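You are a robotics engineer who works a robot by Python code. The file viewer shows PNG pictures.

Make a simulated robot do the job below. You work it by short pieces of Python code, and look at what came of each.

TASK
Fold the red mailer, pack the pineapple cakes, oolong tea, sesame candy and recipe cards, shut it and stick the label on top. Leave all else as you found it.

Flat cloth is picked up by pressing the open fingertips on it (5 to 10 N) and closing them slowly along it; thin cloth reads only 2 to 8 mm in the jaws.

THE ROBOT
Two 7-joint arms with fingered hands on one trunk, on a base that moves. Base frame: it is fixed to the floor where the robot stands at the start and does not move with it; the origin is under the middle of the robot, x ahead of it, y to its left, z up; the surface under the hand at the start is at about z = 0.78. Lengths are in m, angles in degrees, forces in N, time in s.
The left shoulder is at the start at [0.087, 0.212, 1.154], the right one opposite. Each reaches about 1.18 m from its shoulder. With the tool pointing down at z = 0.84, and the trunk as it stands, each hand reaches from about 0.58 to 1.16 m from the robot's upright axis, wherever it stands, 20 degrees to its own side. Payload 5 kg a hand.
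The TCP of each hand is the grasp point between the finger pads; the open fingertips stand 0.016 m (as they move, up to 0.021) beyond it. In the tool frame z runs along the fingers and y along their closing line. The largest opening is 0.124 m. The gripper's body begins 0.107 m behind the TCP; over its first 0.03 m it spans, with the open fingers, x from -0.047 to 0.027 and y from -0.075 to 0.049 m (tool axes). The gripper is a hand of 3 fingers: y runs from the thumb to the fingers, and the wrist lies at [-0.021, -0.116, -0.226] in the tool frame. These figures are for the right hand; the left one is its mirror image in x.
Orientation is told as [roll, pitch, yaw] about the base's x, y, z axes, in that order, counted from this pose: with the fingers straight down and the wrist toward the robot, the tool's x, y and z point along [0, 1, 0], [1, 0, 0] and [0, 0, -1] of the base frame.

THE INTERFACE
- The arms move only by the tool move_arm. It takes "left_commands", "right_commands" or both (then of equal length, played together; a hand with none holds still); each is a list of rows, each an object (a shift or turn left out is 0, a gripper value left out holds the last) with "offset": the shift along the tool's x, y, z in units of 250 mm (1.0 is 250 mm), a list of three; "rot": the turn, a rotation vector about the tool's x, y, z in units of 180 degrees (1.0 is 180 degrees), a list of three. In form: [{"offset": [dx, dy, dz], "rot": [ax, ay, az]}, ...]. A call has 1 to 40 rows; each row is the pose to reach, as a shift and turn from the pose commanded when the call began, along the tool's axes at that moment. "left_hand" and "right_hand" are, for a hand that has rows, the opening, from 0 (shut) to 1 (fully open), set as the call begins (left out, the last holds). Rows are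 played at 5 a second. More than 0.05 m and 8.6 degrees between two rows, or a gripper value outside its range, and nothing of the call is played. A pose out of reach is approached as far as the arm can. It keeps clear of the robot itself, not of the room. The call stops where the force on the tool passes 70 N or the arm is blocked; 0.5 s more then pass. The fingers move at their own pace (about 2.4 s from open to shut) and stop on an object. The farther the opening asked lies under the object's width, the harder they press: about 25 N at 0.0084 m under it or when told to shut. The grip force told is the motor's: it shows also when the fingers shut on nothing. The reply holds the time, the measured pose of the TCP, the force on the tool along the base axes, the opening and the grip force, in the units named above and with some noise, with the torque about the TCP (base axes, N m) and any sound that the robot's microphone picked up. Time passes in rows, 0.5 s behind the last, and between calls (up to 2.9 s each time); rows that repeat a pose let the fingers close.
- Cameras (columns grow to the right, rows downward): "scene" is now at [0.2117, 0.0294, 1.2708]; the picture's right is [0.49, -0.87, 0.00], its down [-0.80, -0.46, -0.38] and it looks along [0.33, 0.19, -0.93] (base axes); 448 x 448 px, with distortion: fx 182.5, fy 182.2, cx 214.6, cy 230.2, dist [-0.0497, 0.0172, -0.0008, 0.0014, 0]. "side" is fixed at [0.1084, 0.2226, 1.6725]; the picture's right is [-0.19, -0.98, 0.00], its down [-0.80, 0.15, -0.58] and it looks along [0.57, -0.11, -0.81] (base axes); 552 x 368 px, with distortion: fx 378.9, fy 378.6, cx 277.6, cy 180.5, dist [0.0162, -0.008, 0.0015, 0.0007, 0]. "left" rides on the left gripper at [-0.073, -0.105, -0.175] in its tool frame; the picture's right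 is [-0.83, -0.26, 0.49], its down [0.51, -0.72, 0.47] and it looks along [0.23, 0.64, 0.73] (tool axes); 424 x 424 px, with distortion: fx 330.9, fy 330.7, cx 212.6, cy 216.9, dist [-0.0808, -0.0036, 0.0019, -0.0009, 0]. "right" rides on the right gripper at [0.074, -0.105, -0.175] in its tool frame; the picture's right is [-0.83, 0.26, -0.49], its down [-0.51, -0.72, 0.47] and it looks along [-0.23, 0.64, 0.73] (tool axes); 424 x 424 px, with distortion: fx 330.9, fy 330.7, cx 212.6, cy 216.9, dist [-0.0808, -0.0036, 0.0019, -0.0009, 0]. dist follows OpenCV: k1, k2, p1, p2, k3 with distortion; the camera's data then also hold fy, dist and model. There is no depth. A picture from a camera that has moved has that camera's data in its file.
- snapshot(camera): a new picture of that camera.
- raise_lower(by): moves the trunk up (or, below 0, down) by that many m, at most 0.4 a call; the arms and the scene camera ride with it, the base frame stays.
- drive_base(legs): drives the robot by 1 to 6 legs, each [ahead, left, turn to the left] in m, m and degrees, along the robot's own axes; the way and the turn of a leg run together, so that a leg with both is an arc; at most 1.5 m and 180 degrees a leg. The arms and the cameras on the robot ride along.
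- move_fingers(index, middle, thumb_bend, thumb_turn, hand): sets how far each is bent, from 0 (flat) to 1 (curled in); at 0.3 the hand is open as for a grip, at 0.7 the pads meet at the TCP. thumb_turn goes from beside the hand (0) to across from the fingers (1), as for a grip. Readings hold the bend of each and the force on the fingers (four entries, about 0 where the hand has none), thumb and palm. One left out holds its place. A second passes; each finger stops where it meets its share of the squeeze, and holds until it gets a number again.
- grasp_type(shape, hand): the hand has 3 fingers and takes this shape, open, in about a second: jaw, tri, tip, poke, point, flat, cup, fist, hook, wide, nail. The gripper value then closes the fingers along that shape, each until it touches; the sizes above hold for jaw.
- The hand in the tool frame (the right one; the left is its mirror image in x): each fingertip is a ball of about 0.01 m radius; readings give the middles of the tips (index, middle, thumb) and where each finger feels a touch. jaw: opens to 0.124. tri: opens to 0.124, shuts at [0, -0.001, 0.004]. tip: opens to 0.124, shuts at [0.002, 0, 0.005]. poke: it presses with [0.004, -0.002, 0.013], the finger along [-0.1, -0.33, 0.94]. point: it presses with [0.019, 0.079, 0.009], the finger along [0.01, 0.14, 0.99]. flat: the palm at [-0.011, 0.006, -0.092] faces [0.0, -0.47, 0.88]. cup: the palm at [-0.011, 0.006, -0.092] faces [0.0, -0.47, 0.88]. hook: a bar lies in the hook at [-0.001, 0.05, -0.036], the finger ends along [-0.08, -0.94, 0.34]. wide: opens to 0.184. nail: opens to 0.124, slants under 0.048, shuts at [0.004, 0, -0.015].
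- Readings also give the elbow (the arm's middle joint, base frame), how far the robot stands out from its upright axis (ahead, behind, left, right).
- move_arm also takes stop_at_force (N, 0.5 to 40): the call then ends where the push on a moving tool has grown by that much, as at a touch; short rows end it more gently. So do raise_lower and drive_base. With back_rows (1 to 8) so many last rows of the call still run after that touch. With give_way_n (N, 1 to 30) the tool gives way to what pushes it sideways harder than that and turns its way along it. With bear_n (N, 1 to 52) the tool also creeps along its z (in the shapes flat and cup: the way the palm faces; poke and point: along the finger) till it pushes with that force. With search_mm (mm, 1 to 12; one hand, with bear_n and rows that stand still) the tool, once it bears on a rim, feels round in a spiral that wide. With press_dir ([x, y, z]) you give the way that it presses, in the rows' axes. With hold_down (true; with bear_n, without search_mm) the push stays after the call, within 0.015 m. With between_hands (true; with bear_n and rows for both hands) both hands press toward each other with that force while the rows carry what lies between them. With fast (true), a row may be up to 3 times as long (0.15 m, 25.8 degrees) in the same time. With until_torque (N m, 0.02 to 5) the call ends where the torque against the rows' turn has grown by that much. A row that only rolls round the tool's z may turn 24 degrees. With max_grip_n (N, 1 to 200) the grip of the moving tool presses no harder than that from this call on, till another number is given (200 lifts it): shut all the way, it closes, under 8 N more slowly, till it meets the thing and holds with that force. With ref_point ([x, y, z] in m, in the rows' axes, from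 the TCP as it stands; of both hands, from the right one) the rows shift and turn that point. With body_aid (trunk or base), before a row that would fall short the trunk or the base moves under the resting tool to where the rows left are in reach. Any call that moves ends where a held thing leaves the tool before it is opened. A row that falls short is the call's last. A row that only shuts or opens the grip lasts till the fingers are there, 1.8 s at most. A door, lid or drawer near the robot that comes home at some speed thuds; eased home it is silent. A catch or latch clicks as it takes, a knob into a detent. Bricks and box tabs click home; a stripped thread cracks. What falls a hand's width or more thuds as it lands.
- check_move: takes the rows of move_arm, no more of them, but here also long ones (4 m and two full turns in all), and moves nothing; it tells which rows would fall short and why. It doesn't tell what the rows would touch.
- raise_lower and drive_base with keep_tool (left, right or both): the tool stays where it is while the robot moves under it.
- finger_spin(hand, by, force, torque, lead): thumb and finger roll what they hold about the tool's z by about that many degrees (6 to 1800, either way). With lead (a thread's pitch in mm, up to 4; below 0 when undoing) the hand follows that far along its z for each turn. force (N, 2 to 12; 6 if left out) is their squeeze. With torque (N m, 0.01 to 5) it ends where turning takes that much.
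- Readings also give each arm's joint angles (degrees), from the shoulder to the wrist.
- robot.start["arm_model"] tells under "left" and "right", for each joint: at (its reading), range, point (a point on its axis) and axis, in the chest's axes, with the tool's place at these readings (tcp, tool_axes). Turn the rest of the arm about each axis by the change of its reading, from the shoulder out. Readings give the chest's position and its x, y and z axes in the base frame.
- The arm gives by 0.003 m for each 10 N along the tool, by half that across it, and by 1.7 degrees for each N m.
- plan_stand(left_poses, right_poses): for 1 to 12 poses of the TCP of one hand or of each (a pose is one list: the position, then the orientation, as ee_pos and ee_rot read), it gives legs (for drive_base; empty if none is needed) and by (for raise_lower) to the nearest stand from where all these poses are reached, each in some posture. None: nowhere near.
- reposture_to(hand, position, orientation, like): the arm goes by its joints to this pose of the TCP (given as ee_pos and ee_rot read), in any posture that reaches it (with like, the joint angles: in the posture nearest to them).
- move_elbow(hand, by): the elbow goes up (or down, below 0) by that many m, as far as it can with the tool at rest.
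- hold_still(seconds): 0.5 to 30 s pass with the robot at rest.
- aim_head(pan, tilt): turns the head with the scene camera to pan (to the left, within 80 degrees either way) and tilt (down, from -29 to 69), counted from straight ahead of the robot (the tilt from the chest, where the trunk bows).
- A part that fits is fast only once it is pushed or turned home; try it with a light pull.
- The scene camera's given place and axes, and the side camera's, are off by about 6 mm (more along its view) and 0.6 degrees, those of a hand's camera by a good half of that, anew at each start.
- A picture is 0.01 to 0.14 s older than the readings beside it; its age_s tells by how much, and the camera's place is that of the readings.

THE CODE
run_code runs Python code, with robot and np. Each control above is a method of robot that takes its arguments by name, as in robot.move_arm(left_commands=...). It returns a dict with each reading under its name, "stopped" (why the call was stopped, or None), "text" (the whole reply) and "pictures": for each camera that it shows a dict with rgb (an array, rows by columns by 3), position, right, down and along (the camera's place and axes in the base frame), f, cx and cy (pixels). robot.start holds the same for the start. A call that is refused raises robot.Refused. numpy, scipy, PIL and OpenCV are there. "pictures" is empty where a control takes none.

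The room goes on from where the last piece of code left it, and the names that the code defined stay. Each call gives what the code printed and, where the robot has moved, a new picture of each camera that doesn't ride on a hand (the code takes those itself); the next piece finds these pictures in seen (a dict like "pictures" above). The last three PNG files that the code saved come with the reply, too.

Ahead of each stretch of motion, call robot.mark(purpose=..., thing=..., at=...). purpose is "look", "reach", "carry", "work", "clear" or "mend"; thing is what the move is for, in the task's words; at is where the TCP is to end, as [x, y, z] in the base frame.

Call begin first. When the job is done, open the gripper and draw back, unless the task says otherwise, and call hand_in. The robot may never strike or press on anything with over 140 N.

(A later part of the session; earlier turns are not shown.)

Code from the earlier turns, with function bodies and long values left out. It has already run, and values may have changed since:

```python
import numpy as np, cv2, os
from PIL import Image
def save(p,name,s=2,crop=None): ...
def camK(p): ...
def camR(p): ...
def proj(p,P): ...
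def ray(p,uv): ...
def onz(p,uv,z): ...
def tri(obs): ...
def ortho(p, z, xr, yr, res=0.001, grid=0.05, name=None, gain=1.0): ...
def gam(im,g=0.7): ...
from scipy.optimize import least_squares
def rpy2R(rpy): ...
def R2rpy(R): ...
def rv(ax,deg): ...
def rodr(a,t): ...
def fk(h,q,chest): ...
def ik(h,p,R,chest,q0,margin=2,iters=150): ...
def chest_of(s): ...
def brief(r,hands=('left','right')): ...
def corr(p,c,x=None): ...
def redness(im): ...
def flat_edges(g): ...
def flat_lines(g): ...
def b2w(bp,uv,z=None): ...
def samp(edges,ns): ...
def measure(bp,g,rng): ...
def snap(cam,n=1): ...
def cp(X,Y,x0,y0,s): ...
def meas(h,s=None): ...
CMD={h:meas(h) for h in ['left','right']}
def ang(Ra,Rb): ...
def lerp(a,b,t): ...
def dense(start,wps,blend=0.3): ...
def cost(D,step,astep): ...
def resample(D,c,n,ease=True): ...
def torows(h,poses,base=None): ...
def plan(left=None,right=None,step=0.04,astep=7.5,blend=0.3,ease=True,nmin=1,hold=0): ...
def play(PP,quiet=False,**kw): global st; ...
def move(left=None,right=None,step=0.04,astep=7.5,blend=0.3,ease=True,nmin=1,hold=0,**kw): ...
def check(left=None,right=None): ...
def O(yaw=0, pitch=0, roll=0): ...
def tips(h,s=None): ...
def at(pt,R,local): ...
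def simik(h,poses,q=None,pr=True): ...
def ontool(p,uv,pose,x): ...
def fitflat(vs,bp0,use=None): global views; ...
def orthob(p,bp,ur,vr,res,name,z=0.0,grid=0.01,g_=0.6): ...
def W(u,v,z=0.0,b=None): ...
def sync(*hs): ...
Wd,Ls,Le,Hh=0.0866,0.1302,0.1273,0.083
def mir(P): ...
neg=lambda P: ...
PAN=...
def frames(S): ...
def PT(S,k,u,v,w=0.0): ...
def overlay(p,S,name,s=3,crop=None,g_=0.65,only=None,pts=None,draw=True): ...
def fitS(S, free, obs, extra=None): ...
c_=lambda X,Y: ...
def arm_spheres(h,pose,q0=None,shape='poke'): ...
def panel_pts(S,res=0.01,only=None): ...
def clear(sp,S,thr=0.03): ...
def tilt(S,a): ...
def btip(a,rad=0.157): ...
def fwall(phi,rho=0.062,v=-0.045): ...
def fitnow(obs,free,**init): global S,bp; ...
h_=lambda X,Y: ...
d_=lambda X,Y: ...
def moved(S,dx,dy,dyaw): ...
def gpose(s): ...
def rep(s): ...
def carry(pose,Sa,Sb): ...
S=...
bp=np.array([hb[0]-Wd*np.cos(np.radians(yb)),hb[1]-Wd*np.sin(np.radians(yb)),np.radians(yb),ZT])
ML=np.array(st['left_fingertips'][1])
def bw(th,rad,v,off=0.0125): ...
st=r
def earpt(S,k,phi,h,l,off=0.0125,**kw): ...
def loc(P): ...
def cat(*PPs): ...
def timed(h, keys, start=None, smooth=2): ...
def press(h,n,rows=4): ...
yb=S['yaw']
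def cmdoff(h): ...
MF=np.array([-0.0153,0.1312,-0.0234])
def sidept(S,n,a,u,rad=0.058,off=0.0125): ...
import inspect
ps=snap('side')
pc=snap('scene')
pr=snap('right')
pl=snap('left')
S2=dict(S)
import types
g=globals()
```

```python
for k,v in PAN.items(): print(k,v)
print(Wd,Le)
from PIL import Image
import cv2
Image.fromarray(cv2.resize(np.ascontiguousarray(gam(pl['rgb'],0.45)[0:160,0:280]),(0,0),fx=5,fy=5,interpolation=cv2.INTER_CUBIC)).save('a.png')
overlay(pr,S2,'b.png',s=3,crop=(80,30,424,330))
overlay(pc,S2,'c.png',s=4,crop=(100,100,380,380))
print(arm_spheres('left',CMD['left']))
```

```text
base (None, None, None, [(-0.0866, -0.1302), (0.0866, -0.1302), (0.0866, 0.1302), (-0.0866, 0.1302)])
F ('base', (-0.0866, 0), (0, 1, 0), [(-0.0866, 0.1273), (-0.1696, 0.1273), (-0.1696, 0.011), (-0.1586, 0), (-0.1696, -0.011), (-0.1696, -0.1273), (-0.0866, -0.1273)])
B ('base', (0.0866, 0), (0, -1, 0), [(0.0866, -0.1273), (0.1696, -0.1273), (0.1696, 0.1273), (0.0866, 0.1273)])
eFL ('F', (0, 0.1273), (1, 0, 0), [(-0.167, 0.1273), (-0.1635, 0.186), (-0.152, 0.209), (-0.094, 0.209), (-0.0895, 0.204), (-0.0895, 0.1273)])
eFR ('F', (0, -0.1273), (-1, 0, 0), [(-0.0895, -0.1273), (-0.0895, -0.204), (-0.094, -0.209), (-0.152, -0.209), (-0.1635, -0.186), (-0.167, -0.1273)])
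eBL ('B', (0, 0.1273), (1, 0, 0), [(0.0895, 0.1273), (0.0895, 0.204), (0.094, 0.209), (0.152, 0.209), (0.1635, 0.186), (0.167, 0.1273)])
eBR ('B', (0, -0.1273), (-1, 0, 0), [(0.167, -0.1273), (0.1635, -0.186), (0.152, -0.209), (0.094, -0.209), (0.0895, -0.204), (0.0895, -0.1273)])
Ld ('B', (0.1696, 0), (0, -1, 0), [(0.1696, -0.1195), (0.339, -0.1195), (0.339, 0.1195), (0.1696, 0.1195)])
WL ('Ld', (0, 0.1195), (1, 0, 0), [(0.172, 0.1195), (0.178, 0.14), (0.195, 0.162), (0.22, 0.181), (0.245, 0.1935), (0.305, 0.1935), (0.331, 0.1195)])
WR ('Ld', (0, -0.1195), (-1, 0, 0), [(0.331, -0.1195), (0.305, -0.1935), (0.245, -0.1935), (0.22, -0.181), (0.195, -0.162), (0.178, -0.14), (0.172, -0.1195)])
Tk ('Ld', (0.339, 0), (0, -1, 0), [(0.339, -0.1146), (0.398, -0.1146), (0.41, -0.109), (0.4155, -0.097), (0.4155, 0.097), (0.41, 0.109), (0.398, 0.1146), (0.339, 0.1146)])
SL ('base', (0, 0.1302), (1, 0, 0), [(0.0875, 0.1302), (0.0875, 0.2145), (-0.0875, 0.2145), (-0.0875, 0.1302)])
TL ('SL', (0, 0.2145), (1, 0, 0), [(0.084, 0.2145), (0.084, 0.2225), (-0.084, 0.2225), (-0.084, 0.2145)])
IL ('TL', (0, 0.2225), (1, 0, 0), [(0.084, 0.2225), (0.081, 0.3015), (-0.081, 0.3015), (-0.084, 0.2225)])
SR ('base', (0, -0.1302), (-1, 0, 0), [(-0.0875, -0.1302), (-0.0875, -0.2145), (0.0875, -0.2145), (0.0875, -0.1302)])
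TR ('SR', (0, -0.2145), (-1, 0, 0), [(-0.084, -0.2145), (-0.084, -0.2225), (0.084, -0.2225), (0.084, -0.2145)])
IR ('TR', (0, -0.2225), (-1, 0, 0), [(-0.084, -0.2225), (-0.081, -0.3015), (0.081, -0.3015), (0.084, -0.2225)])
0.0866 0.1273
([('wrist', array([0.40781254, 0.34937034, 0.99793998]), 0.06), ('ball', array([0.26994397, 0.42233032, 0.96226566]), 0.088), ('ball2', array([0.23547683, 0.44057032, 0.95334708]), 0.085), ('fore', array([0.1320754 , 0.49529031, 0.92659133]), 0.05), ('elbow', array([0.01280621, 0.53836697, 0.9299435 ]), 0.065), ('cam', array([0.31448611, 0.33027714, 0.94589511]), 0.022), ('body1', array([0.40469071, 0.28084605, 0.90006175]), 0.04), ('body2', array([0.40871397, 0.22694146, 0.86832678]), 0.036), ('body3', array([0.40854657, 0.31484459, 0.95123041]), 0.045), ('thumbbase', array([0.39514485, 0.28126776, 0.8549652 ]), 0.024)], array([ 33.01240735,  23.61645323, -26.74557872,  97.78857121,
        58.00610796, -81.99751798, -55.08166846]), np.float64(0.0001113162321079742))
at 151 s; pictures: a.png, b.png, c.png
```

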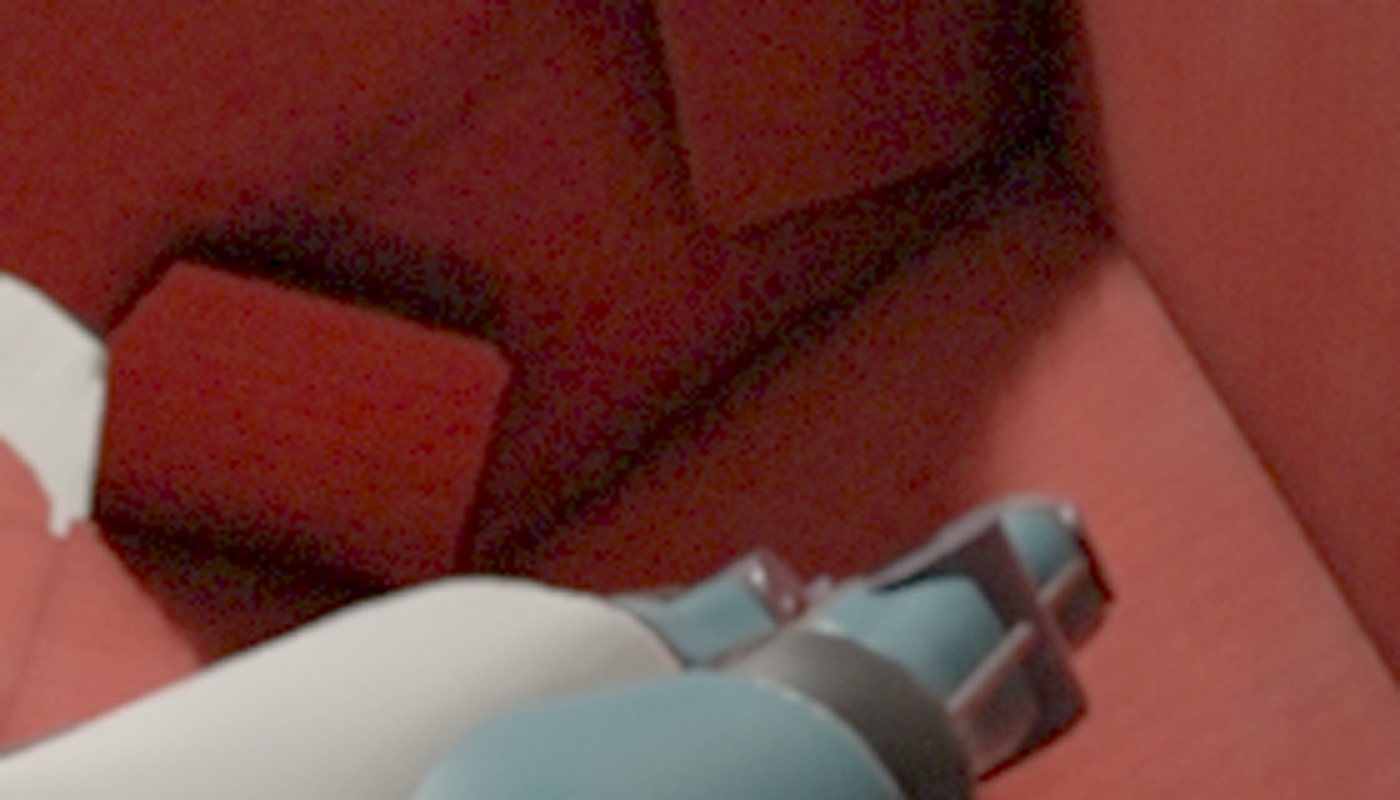

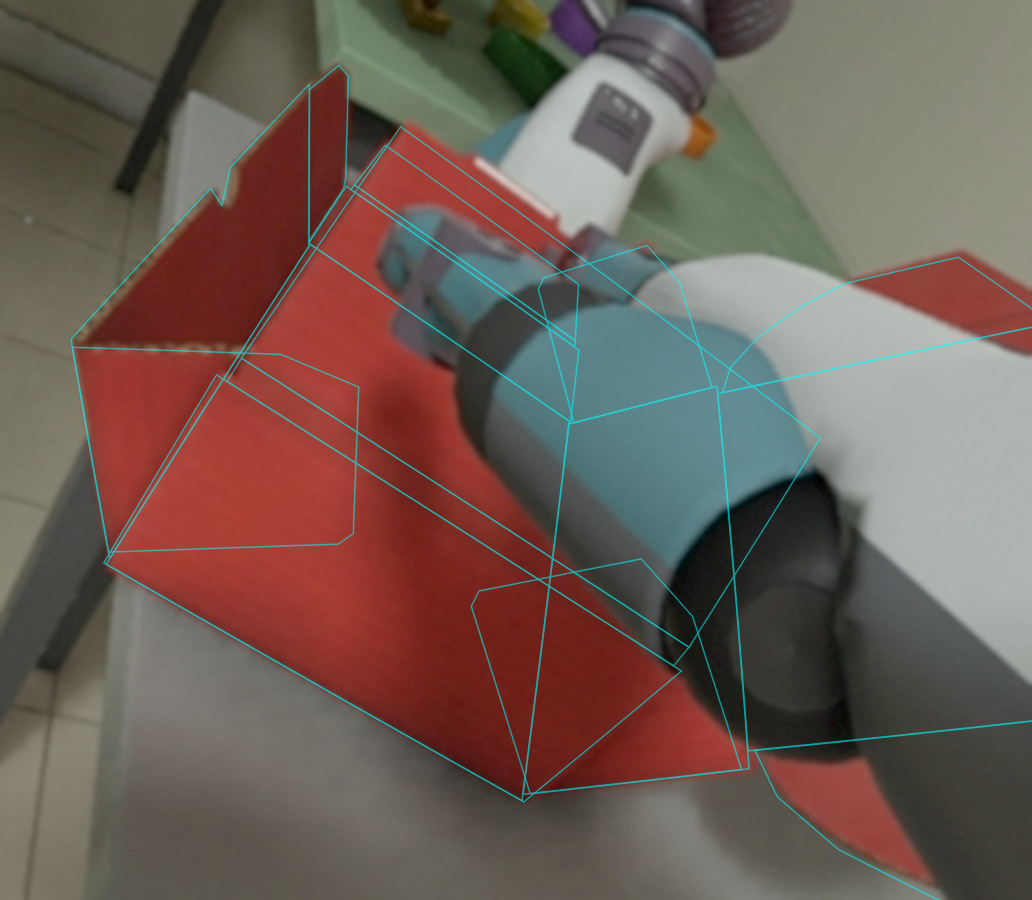

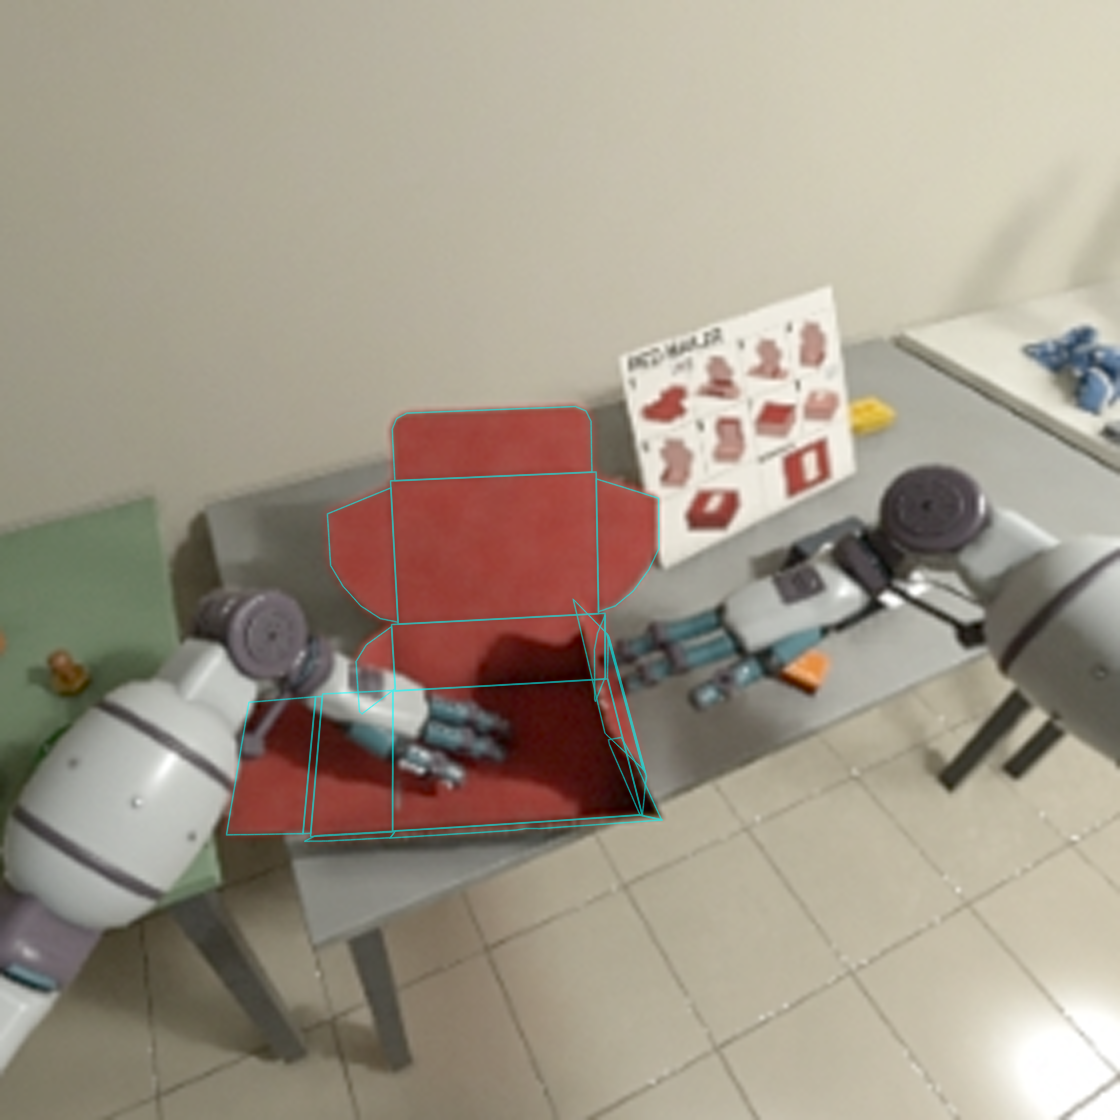

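```python
def caps(a,b,r0,r1,n=7,name=''):
    a=np.array(a,float);b=np.array(b,float)
    return [(name+str(i),a+(b-a)*i/(n-1),r0+(r1-r0)*i/(n-1)) for i in range(n)]
FLAT=caps((-0.0153,0.1312,-0.0234),(-0.0155,0.04,-0.088),0.010,0.014,8,'mid')+caps((0.0162,0.1186,-0.03),(0.016,0.035,-0.09),0.010,0.014,8,'idx')+caps((0.0512,0.0694,-0.0578),(0.03,-0.03,-0.122),0.011,0.02,7,'th')+[('palm',np.array([-0.005,0.01,-0.112]),0.028),('b1',np.array([-0.01,-0.04,-0.145]),0.036),('b3',np.array([-0.018,-0.08,-0.185]),0.04),('cam',np.array([0.074,-0.105,-0.175]),0.022),('wrist',np.array([-0.021,-0.116,-0.226]),0.06)]
def hsph(h,pose,model):
    p,R=pose; m=np.array([-1,1,1]) if h=='left' else np.ones(3)
    return [(n,p+R@(c*m),r) for n,c,r in model]
def polydist(P,S,k):
    R,t=frames(S)[k]; q=R.T@(P-t); poly=np.array(PAN[k][3],np.float32)
    d=cv2.pointPolygonTest((poly*1000).reshape(-1,1,2),(float(q[0]*1000),float(q[1]*1000)),True)/1000
    return np.hypot(max(0,-d),q[2])-0.00125
def tabdist(P):
    # grey and green tables
    out={}
    c,s=np.cos(np.radians(22.7)),np.sin(np.radians(22.7))
    a=(P[0]-0.211)*c+(P[1]-0.295)*s; b=-(P[0]-0.211)*s+(P[1]-0.295)*c
    out['grey']=np.linalg.norm([max(0,-a),max(0,b),max(0,P[2]-0.78,0.75-P[2])])
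    a=(P[0]-0.2566)*c+(P[1]-0.388)*s; b=-(P[0]-0.2566)*s+(P[1]-0.388)*c
    out['green']=np.linalg.norm([max(0,-a),max(0,-b),max(0,P[2]-0.823,0.788-P[2])])
    for n,cc,rr in (('stamp1',(0.467,0.603,0.845),0.03),('stamp2',(0.276,0.523,0.845),0.03),('ring',(0.38,0.52,0.83),0.05),('candy',(0.524,-0.243,0.775),0.05),('disp',(0.66,-0.37,0.81),0.1)):
        out[n]=np.linalg.norm(P-np.array(cc))-rr
    return out
def clr(h,pose,S,model=None,thr=0.012,arm=True,q0=None,skip=()):
    sp=hsph(h,pose,FLAT if model is None else model); q=None;err=0
    if arm:
        a,q,err=arm_spheres(h,pose,q0); sp=sp+[x for x in a if x[0] in('ball','ball2','fore','elbow')]
    best={}
    Fr=frames(S)
    for n,c,r in sp:
        for k in PAN:
            R,t=Fr[k]; qq=R.T@(c-t)
            if abs(qq[2])-r>thr: continue
            poly=np.array(PAN[k][3],np.float32)
            d=cv2.pointPolygonTest((poly*1000).reshape(-1,1,2),(float(qq[0]*1000),float(qq[1]*1000)),True)/1000
            d=np.hypot(max(0,-d),qq[2])-0.00125-r
            if d<thr and (k not in best or d<best[k][1]): best[k]=(n,round(float(d),4))
        for k,d in tabdist(c).items():
            d-=r
            if d<thr and (k not in best or d<best[k][1]): best[k]=(n,round(float(d),4))
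    return {k:v for k,v in best.items() if k not in skip},q,err
def chk(h,poses,Ss,model=None,thr=0.012,skip=()):
    q=None
    for i,P in enumerate(poses):
        Si=Ss[i] if isinstance(Ss,list) else Ss
        b,q,err=clr(h,P,Si,model,thr,True,q,skip)
        print(i,np.round(P[0],3),np.round(q).astype(int),'ERR %.3f'%err if err>0.002 else '',b)
Sa=dict(S); Sa.update(F=61,B=57,SR=55,TR=10,IR=6,eFR=70,eBR=70)
Rs=O(yb+90,8)
RH=O(yb+80,-22)
def FP(h,pt,yaw,pitch,roll=0):
    R=O(yaw,pitch,roll); return (at(pt,R,MF if h=='right' else ML),R)
print(at(W(0,0,0),Rs,MF))
```

```text
(array([ 0.40513006, -0.02384712,  0.74106822]), array([[-0.99796387, -0.06316111, -0.00887672],
       [-0.06378183,  0.98825175,  0.13888973],
       [ 0.        ,  0.1391731 , -0.99026807]]))
at 151 s; pictures: none, as the robot has not moved
```

```python
def FP(h,pt,yaw,pitch,roll=0):
    return at(pt,O(yaw,pitch,roll),MF if h=='right' else ML)
print(W(0,0,0), loc(tips('right')[1]), loc(tips('left')[1]))
Rk=[FP('right',sidept(S,'R',(78,16,10),0.005),yb+90,8),
    FP('right',sidept(S,'R',(62,12,7),0.005),yb+90,6),
    FP('right',W(0.003,-0.235,0.150),yb+90,2),
    FP('right',W(0.0,-0.222,0.19),yb+88,-6),
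    FP('right',W(-0.005,-0.13,0.175),yb+85,-16),
    FP('right',W(-0.008,-0.045,0.085),yb+82,-24),
    FP('right',W(-0.008,-0.02,0.018),yb+80,-26)]
def Smod(**k):
    s=dict(Sa); s.update(k); return s
chk('right',Rk,[Smod(SR=78,TR=16,IR=10),Smod(SR=62,TR=12,IR=7)]+[Sa]*5,thr=0.02)
print('edge',loc(PT(Sa,'IR',0,-0.305)))
Lk=[FP('left',W(0.005,0.02,0.06),yb-88,0),
    FP('left',W(-0.06,0.13,0.125),yb-75,0),
    FP('left',W(-0.15,0.19,0.115),yb-58,0),
    FP('left',W(-0.155,0.195,0.06),yb-52,0),
    FP('left',earpt(Sa,'eFL',0,0.046,0.062,0.018),yb-50,0)]
chk('left',Lk,Sa,thr=0.02)
Ek=[(20,0.046,-52),(45,0.042,-60),(70,0.035,-72),(95,0.027,-83),(112,0.021,-88),(127,0.018,-90)]
EP=[FP('left',earpt(Sa,'eFL',a,h,0.062),yb+y,0) for a,h,y in Ek]
chk('left',EP,[Smod(eFL=a) for a,h,y in Ek],thr=0.02)
print([np.round(loc(earpt(Sa,'eFL',a,h,0.062)),3) for a,h,y in Ek])
```

```text
[0.41231988 0.10353735 0.7825    ] [[ 0.006 -0.095  0.145]] [[0.018 0.004 0.008]]
0 [ 0.419 -0.168  0.891] [ 47  56 -39  91 106 -77 -77]  {'IR': ('mid0', 0.0013)}
1 [ 0.423 -0.218  0.883] [ 48  58 -38  87 106 -79 -81]  {'IR': ('mid0', 0.0012)}
2 [ 0.423 -0.262  0.905] [ 49  61 -38  87 105 -82 -82]  {'IR': ('mid0', 0.0161)}
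3 [ 0.415 -0.251  0.963] [ 54  64 -39  96  99 -83 -70]  {}
4 [ 0.397 -0.159  0.971] [ 58  59 -45 108  85 -85 -49]  {}
5 [ 0.382 -0.07   0.899] [ 58  49 -54 110  70 -87 -35]  {}
6 [ 0.376 -0.043  0.837] [ 56  45 -58 107  63 -84 -32]  {'base': ('mid0', 0.0068), 'grey': ('mid0', 0.0105)}
edge [[ 0.    -0.209  0.154]]
0 [0.388 0.252 0.818] [ 33  26 -24 103  62 -86 -52]  {}
1 [0.287 0.348 0.884] [ 17  37 -10 124  65 -85 -39]  {}
2 [0.162 0.381 0.874] [-10  38   5 140  56 -75 -28]  {}
3 [0.147 0.376 0.818] [-15  33   4 138  48 -70 -28]  {}
4 [0.174 0.368 0.79 ] [-12  30   0 133  44 -68 -28]  {'eFL': ('mid0', 0.0071)}
0 [0.201 0.374 0.803] [ -7  35  -2 131  48 -69 -26]  {'eFL': ('mid0', 0.0014)}
1 [0.239 0.378 0.812] [  1  38  -5 127  56 -71 -32]  {'eFL': ('mid0', 0.0012)}
2 [0.283 0.376 0.815] [ 12  41 -11 119  65 -74 -42]  {'eFL': ('mid0', 0.001)}
3 [0.32  0.36  0.813] [ 21  40 -18 112  70 -79 -52]  {'eFL': ('mid0', 0.0008)}
4 [0.334 0.345 0.807] [ 25  38 -21 109  71 -81 -56]  {'eFL': ('mid0', 0.0006)}
5 [0.337 0.33  0.802] [ 26  37 -22 108  70 -81 -57]  {'eFL': ('idx0', -0.004)}
[array([[-0.101,  0.19 ,  0.045]]), array([[-0.076,  0.18 ,  0.054]]), array([[-0.056,  0.16 ,  0.057]]), array([[-0.045,  0.134,  0.054]]), array([[-0.042,  0.116,  0.049]]), array([[-0.045,  0.1  ,  0.043]])]
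at 151 s; pictures: none, as the robot has not moved
```

```python
sync('left')
robot.mark(purpose='clear',thing='right side wall of the red mailer',at=list(map(float,Rk[3][0])))
move(right=Rk[:4],step=0.022)
ps=snap('side')
overlay(ps,Sa,'a.png',s=4,crop=(130,100,460,368))
```

```text
t 154.1 stopped: None
right pos [0.4156, -0.2506, 0.9635] rot [0.1, 6.3, 91.6] F [1.1, -0.5, 0.8] T [0.0, 0.01, -0.03] gap 0.1191 gf 0.0 ff [0.0, 0.0, 0.0, 0.0, 0.1, 0.0] 
   q [54.1, 63.8, -40.0, 96.2, 99.0, -83.1, -69.6] elbow [0.0198, -0.4772, 1.178]
  >> right joints allow a turn about the tool's z of: [160.0, -120.0]
at 154 s; pictures: scene, side, a.png
```

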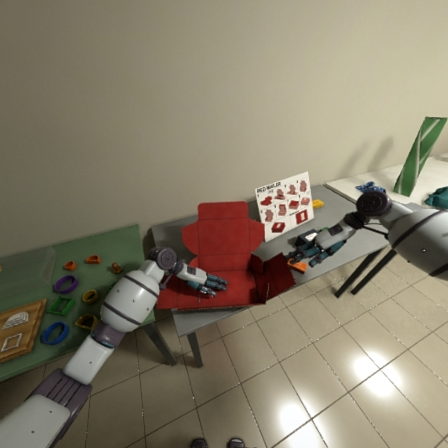

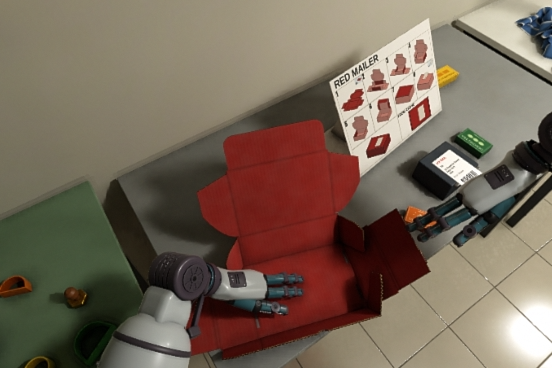

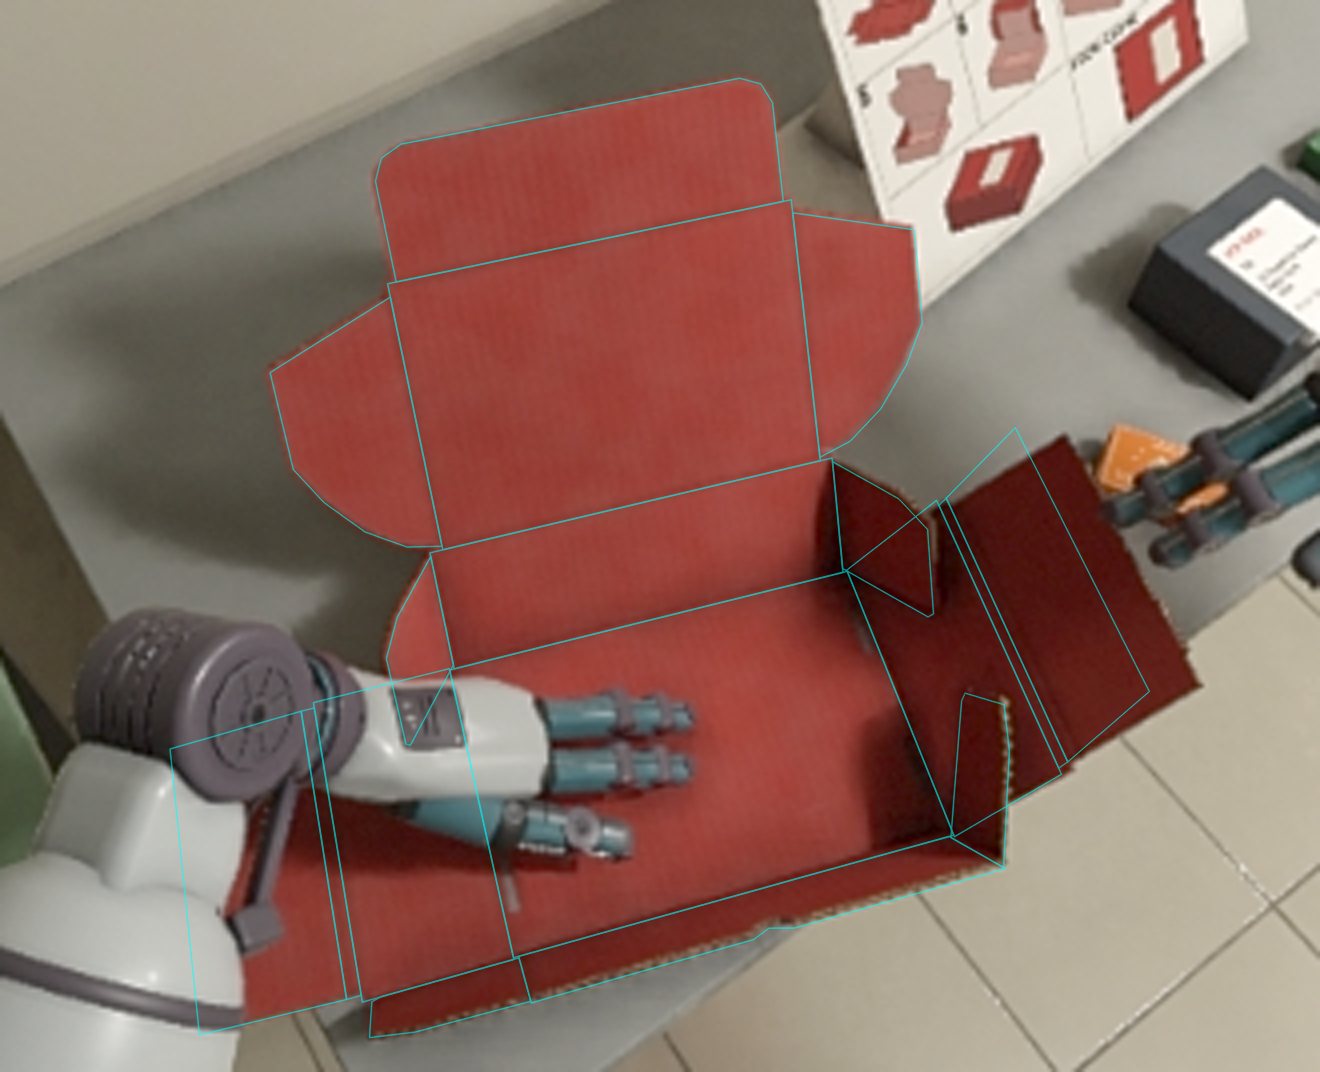

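```python
Sa.update(SR=52,TR=2,IR=1,eFR=69,eBR=68)
sync('left')
robot.mark(purpose='reach',thing='base and front left ear of the red mailer',at=list(map(float,Lk[-1][0])))
Rk2=Rk[4:6]+[FP('right',W(-0.008,-0.02,0.0135),yb+80,-26)]
PP={'left':timed('left',list(zip([3,7,11,14,17],Lk))),'right':timed('right',list(zip([6,11,17],Rk2)))}
play(PP)
press('right',14)
print(loc(tips('right')[1]))
```

```text
!! off target left [-0.0027  0.0024  0.0062] 3.7
t 158.7 stopped: None
left pos [0.1715, 0.3707, 0.7962] rot [1.4, 3.4, -46.6] F [1.0, 0.5, -0.5] T [0.01, 0.01, 0.01] gap 0.0001 gf 0.0 ff [0.0, 0.1, 0.0, 0.0, 0.0, 0.0] 
   q [-10.2, 31.2, -1.6, 134.6, 40.6, -72.1, -25.0] elbow [-0.2989, 0.6092, 0.9549]
right pos [0.3764, -0.0425, 0.8322] rot [0.3, 26.2, 83.9] F [0.3, -0.6, -0.1] T [-0.03, 0.01, 0.02] gap 0.1191 gf 0.0 ff [0.1, 0.1, 0.0, 0.0, 0.1, 0.1] 
   q [55.3, 44.9, -57.6, 106.8, 62.7, -84.1, -32.5] elbow [0.0997, -0.3753, 1.079]
  >> left joints allow a turn about the tool's z of: [240.0, -50.0]
  >> right joints allow a turn about the tool's z of: [200.0, -170.0]
t 159.7 stopped: None
right pos [0.3773, -0.0406, 0.8239] rot [0.0, 24.7, 83.9] F [-0.1, -2.4, 8.6] T [0.91, -0.22, 0.01] gap 0.1191 gf 0.1 ff [0.0, 8.0, 0.1, 0.1, 0.1, 0.1] 
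   q [54.3, 45.1, -57.3, 106.3, 62.9, -82.0, -33.4] elbow [0.0938, -0.3762, 1.0773]
  >> right joints allow a turn about the tool's z of: [200.0, -170.0]
[[-0.006 -0.015  0.01 ]]
at 160 s; pictures: scene, side
```

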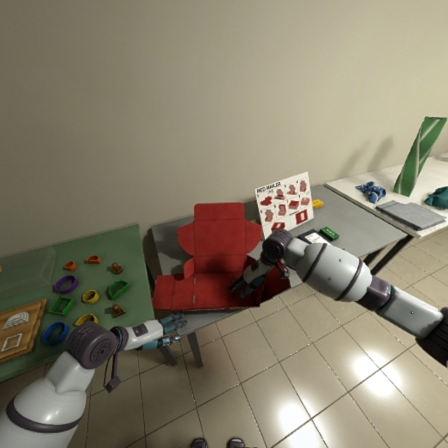

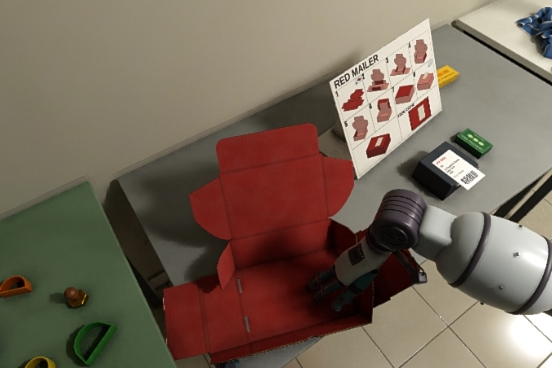

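```python
sync('left')
ps=snap('side'); pc=snap('scene'); pl=snap('left')
overlay(ps,Sa,'a.png',s=4,crop=(130,100,460,368))
overlay(pl,Sa,'b.png',s=2)
overlay(pc,Sa,'c.png',s=5,crop=(120,180,320,380))
print(st['text'][-900:])
```

```text
right_ft_force: [-0.1, -2.4, 8.6]
right_mean force: [0.11, -1.66, 5.05]
right_still pressing with: 14
right_ft_torque: [0.91, -0.22, 0.01]
right_finger_gap: 0.1191
right_gripper_force: 0.1
right_shape: flat
right_bend: [0.01, 0.0, 0.7, 0.0]
right_finger forces: [0.0, 8.0, 0.1, 0.1, 0.1, 0.1]
right_fingertips: [[0.0169, 0.118, -0.0312], [-0.0157, 0.1324, -0.026], [0.0512, 0.0694, -0.0578]]
right_touch: [-, [-0.0154, 0.1351, -0.0181], -]
right_joint angles: [54.3, 45.1, -57.3, 106.3, 62.9, -82.0, -33.4]
right_elbow: [0.0938, -0.3762, 1.0773]
right joints allow a turn about the tool's z of: [200.0, -170.0]
trunk travel left (down, up): [-0.527, 0.036]
robot x, y, heading: [-0.187, 0.1489, 0.4]
stands out: [0.638, 0.26, 0.546, 0.624]
chest position: [-0.1729, 0.1498, 1.3484]
chest axes: [[0.9663, 0.0076, -0.2572], [-0.0078, 1.0, 0.0001], [0.2572, 0.0019, 0.9663]]
head pan, tilt: [-0.1, 42.1]
at 160 s; pictures: a.png, b.png, c.png
```

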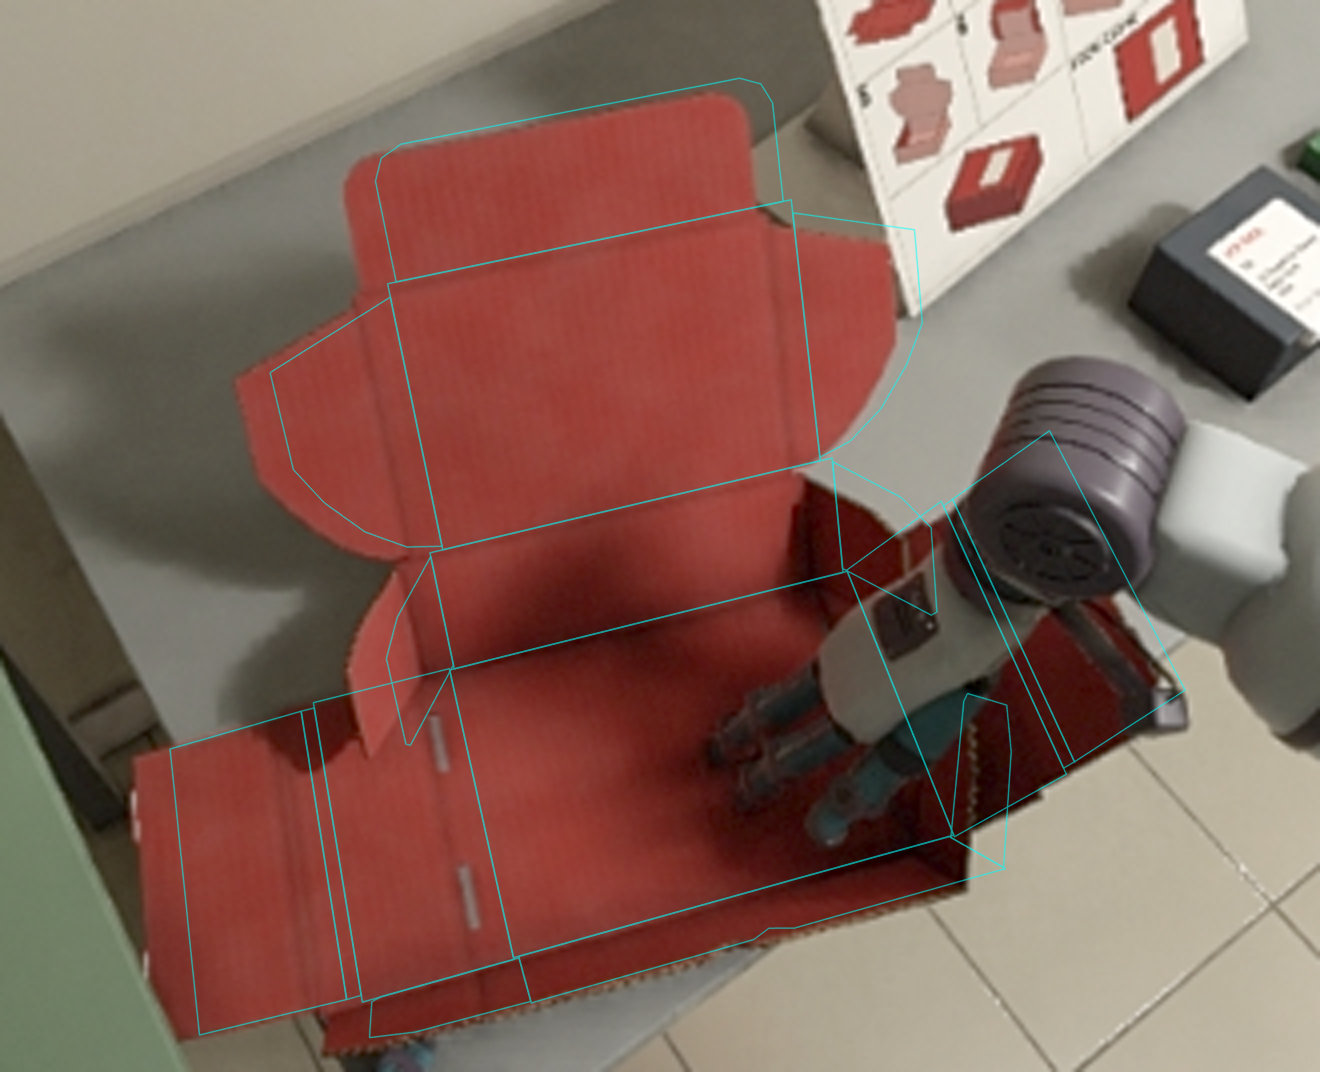

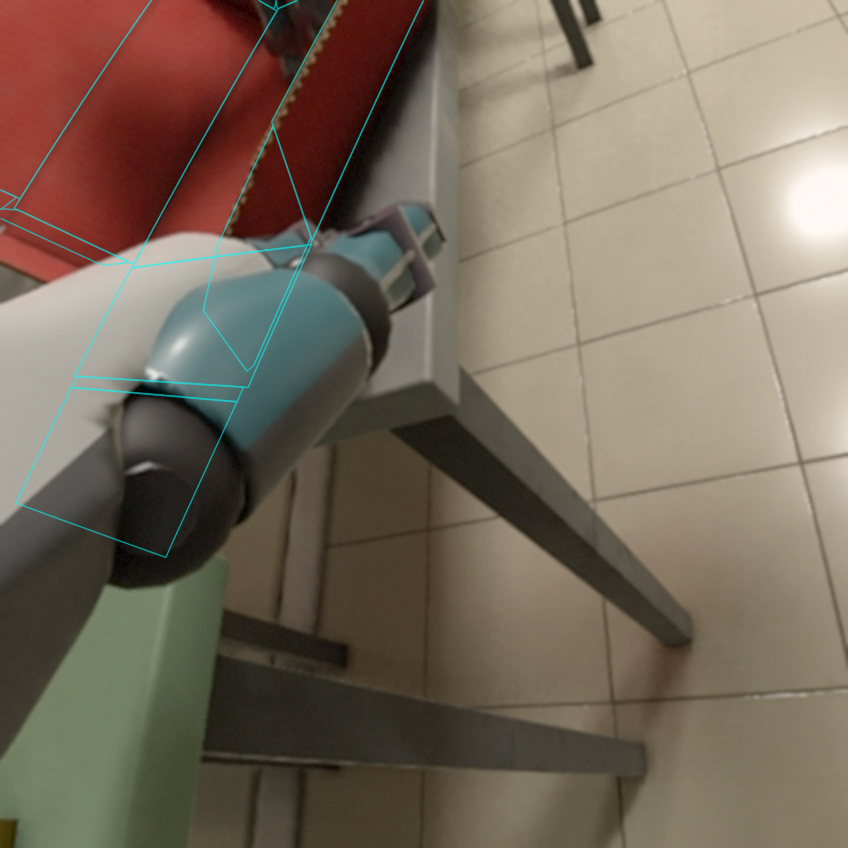

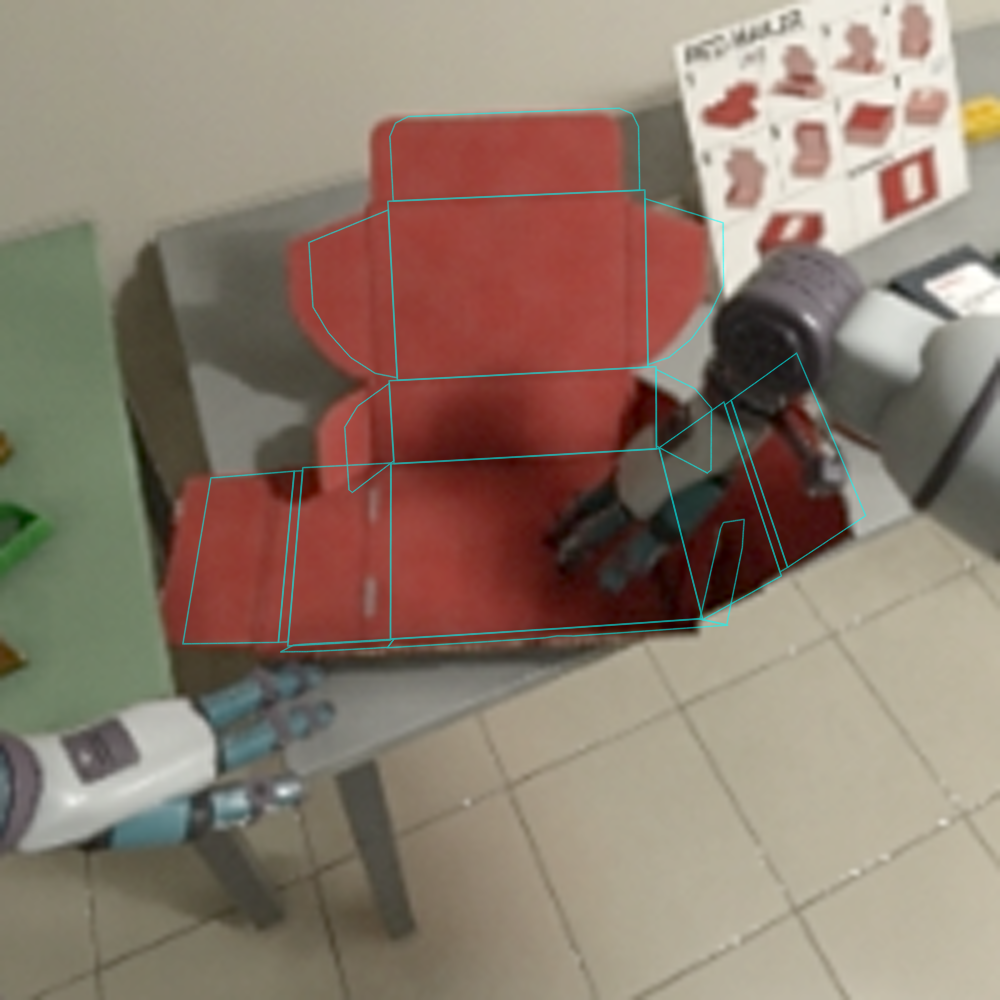

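```python
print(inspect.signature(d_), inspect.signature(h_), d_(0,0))
import dis
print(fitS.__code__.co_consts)
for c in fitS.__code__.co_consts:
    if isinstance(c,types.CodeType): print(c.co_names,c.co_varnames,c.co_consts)
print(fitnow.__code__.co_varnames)
dis.dis(fitnow)
```

```text
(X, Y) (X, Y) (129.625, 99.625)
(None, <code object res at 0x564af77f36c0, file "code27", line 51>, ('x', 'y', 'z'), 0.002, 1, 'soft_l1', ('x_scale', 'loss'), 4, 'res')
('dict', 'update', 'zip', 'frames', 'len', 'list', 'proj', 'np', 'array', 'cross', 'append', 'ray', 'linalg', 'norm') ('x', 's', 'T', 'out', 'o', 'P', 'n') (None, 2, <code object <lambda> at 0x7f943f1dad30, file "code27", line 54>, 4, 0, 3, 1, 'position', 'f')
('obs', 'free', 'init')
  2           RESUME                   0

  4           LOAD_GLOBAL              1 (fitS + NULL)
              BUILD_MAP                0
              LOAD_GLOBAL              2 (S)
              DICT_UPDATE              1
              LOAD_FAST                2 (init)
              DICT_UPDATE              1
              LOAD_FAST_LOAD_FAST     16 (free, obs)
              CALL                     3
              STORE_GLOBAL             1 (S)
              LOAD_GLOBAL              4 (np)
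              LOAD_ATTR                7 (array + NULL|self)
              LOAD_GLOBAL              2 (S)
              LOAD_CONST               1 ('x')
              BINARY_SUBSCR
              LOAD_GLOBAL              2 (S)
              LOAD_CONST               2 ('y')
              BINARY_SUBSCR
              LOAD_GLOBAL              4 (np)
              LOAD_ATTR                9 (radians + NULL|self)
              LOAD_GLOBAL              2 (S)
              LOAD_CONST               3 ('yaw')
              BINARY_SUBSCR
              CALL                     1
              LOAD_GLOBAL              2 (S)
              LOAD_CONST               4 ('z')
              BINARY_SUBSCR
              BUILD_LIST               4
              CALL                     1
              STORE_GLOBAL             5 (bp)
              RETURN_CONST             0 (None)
at 160 s; pictures: none, as the robot has not moved
```

```python
def fit2(obs,free,base=None,pr=True,**init):
    # obs: (picture, pixel, panel, u, v)
    s0=dict(S if base is None else base); s0.update(init)
    def res(x):
        s=dict(s0); s.update(zip(free,map(float,x)))
        return np.concatenate([np.ravel(proj(p,PT(s,k,u,v)))-np.array(px) for p,px,k,u,v in obs])
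    r=least_squares(res,[s0[k] for k in free],x_scale=[0.002 if k in'xyz' else 1 for k in free],loss='soft_l1')
    s0.update(zip(free,map(float,r.x)))
    if pr: print({k:round(s0[k],4) for k in free},'res',np.round(r.fun,1).tolist())
    return s0
def setS(s):
    global S,bp,yb
    S=dict(s); bp=np.array([S['x'],S['y'],np.radians(S['yaw']),S['z']]); yb=S['yaw']
obs=[(ps,d_(135,760),'IL',0.081,0.3015),(ps,d_(966,890),'F',-0.1696,-0.1273),(ps,d_(236,383),'WL',0.305,0.1935),(ps,d_(886,243),'WR',0.305,-0.1935),(ps,d_(756,207),'Ld',0.339,-0.1146),(ps,d_(368,756),'eBL',0.092,0.207),(ps,d_(1042,797),'SR',-0.0875,-0.2145),(ps,d_(793,470),'B',0.1696,-0.1273),(ps,d_(440,744),'base',0.0465,0.1235),(ps,d_(469,898),'base',-0.0465,0.1235)]
setS(fit2(obs,['x','y','yaw','F','B','Ld','eBL','SR'],base=Sa))
overlay(ps,S,'a.png',s=4,crop=(130,100,460,368))
overlay(pl,S,'b.png',s=2)
print(loc(tips('left')), loc(tips('right')))
```

```text
{'x': 0.4063, 'y': 0.1254, 'yaw': 3.0501, 'F': 61.593, 'B': 54.4597, 'Ld': 0.9755, 'eBL': 63.0773, 'SR': 44.9912} res [-0.3, -0.0, 0.3, -0.1, -0.5, -0.1, -0.1, 0.1, -0.7, 1.9, 0.0, -0.5, 0.0, -0.0, 2.1, 0.1, -0.2, -0.5, 0.4, 0.0]
[[-0.157  0.155  0.035]
 [-0.126  0.166  0.03 ]
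 [-0.215  0.168  0.065]] [[-0.035 -0.043  0.02 ]
 [-0.001 -0.037  0.01 ]
 [-0.074 -0.07   0.065]]
at 160 s; pictures: a.png, b.png
```

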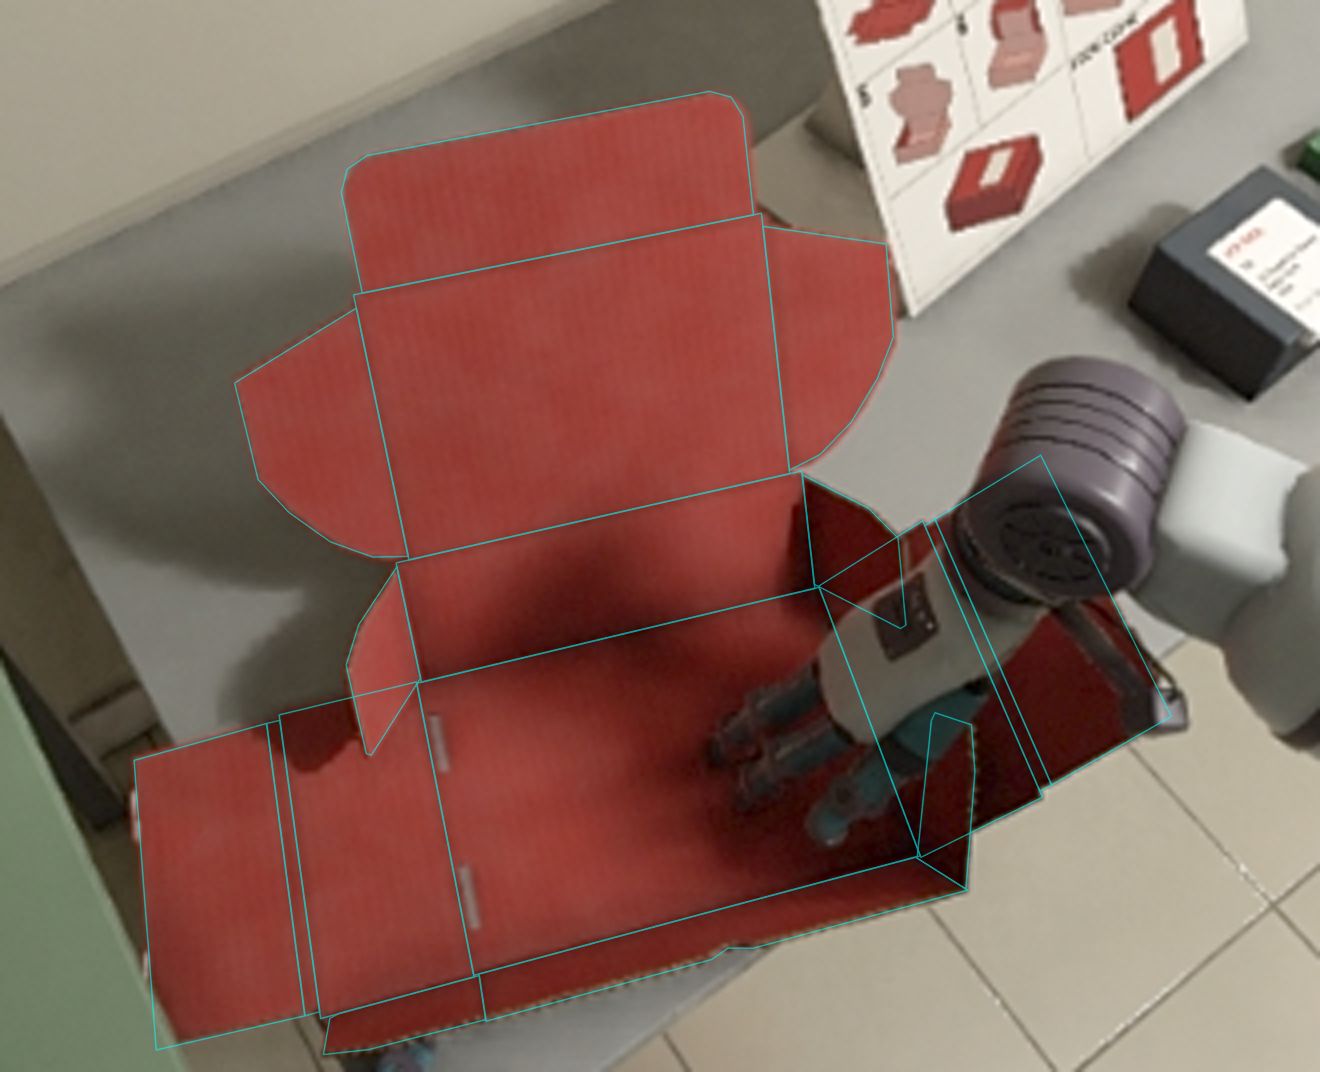

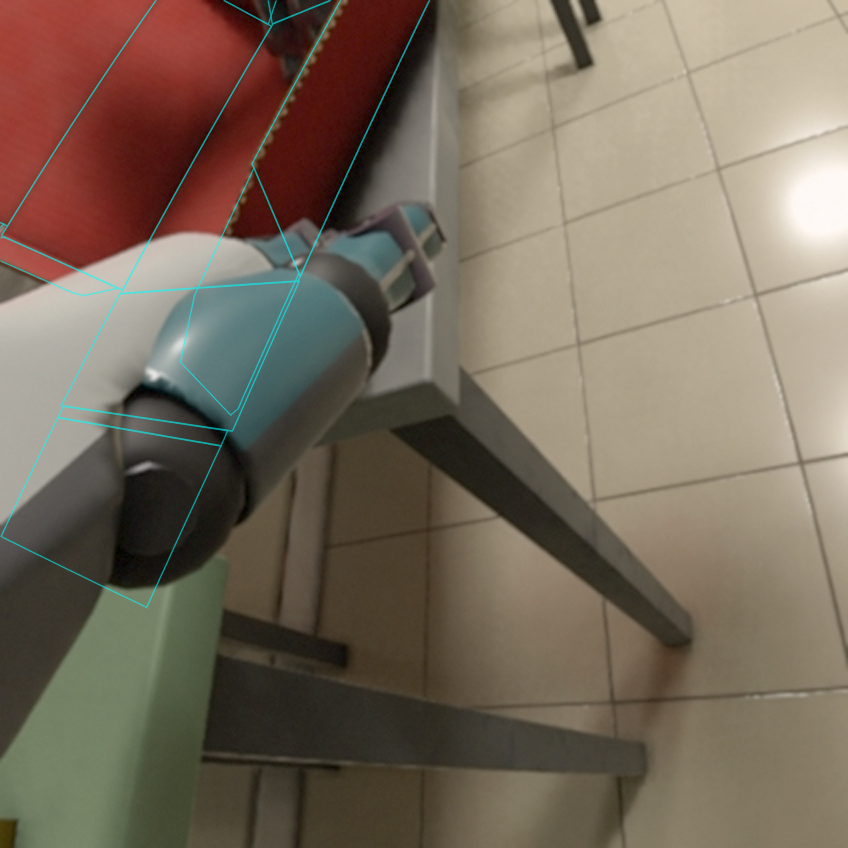

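```python
def Smod(**k):
    s=dict(S); s.update(k); return s
Ek=[(0,0.046,-50,0.014),(20,0.046,-52,0.0125),(45,0.042,-58,0.0125),(70,0.035,-68,0.0125),(95,0.027,-76,0.0125),(112,0.021,-79,0.0125),(127,0.018,-79,0.0125)]
EP=[FP('left',earpt(S,'eFL',a,h,0.06,o),yb+y,0) for a,h,y,o in Ek]
chk('left',EP,[Smod(eFL=a) for a,h,y,o in Ek],thr=0.025)
```

```text
0 [0.175 0.391 0.792] [-12  33   2 132  48 -67 -29]  {'eFL': ('mid0', 0.0031)}
1 [0.198 0.396 0.803] [ -8  35   2 131  51 -69 -30]  {'eFL': ('mid0', 0.0014)}
2 [0.232 0.398 0.811] [ -1  37  -1 127  56 -72 -34]  {'eFL': ('mid0', 0.0011)}
3 [0.271 0.394 0.814] [  8  40  -7 120  63 -74 -42]  {'eFL': ('mid0', 0.0009)}
4 [0.3   0.378 0.811] [ 15  39 -12 115  67 -77 -48]  {'eFL': ('mid0', 0.0007), 'F': ('idx0', 0.0245)}
5 [0.31  0.362 0.806] [ 18  38 -15 113  67 -78 -50]  {'eFL': ('idx0', -0.0033), 'F': ('idx0', 0.0223)}
6 [0.308 0.347 0.801] [ 18  37 -16 114  65 -78 -49]  {'eFL': ('idx0', -0.0101), 'F': ('th0', 0.0095)}
at 160 s; pictures: none, as the robot has not moved
```

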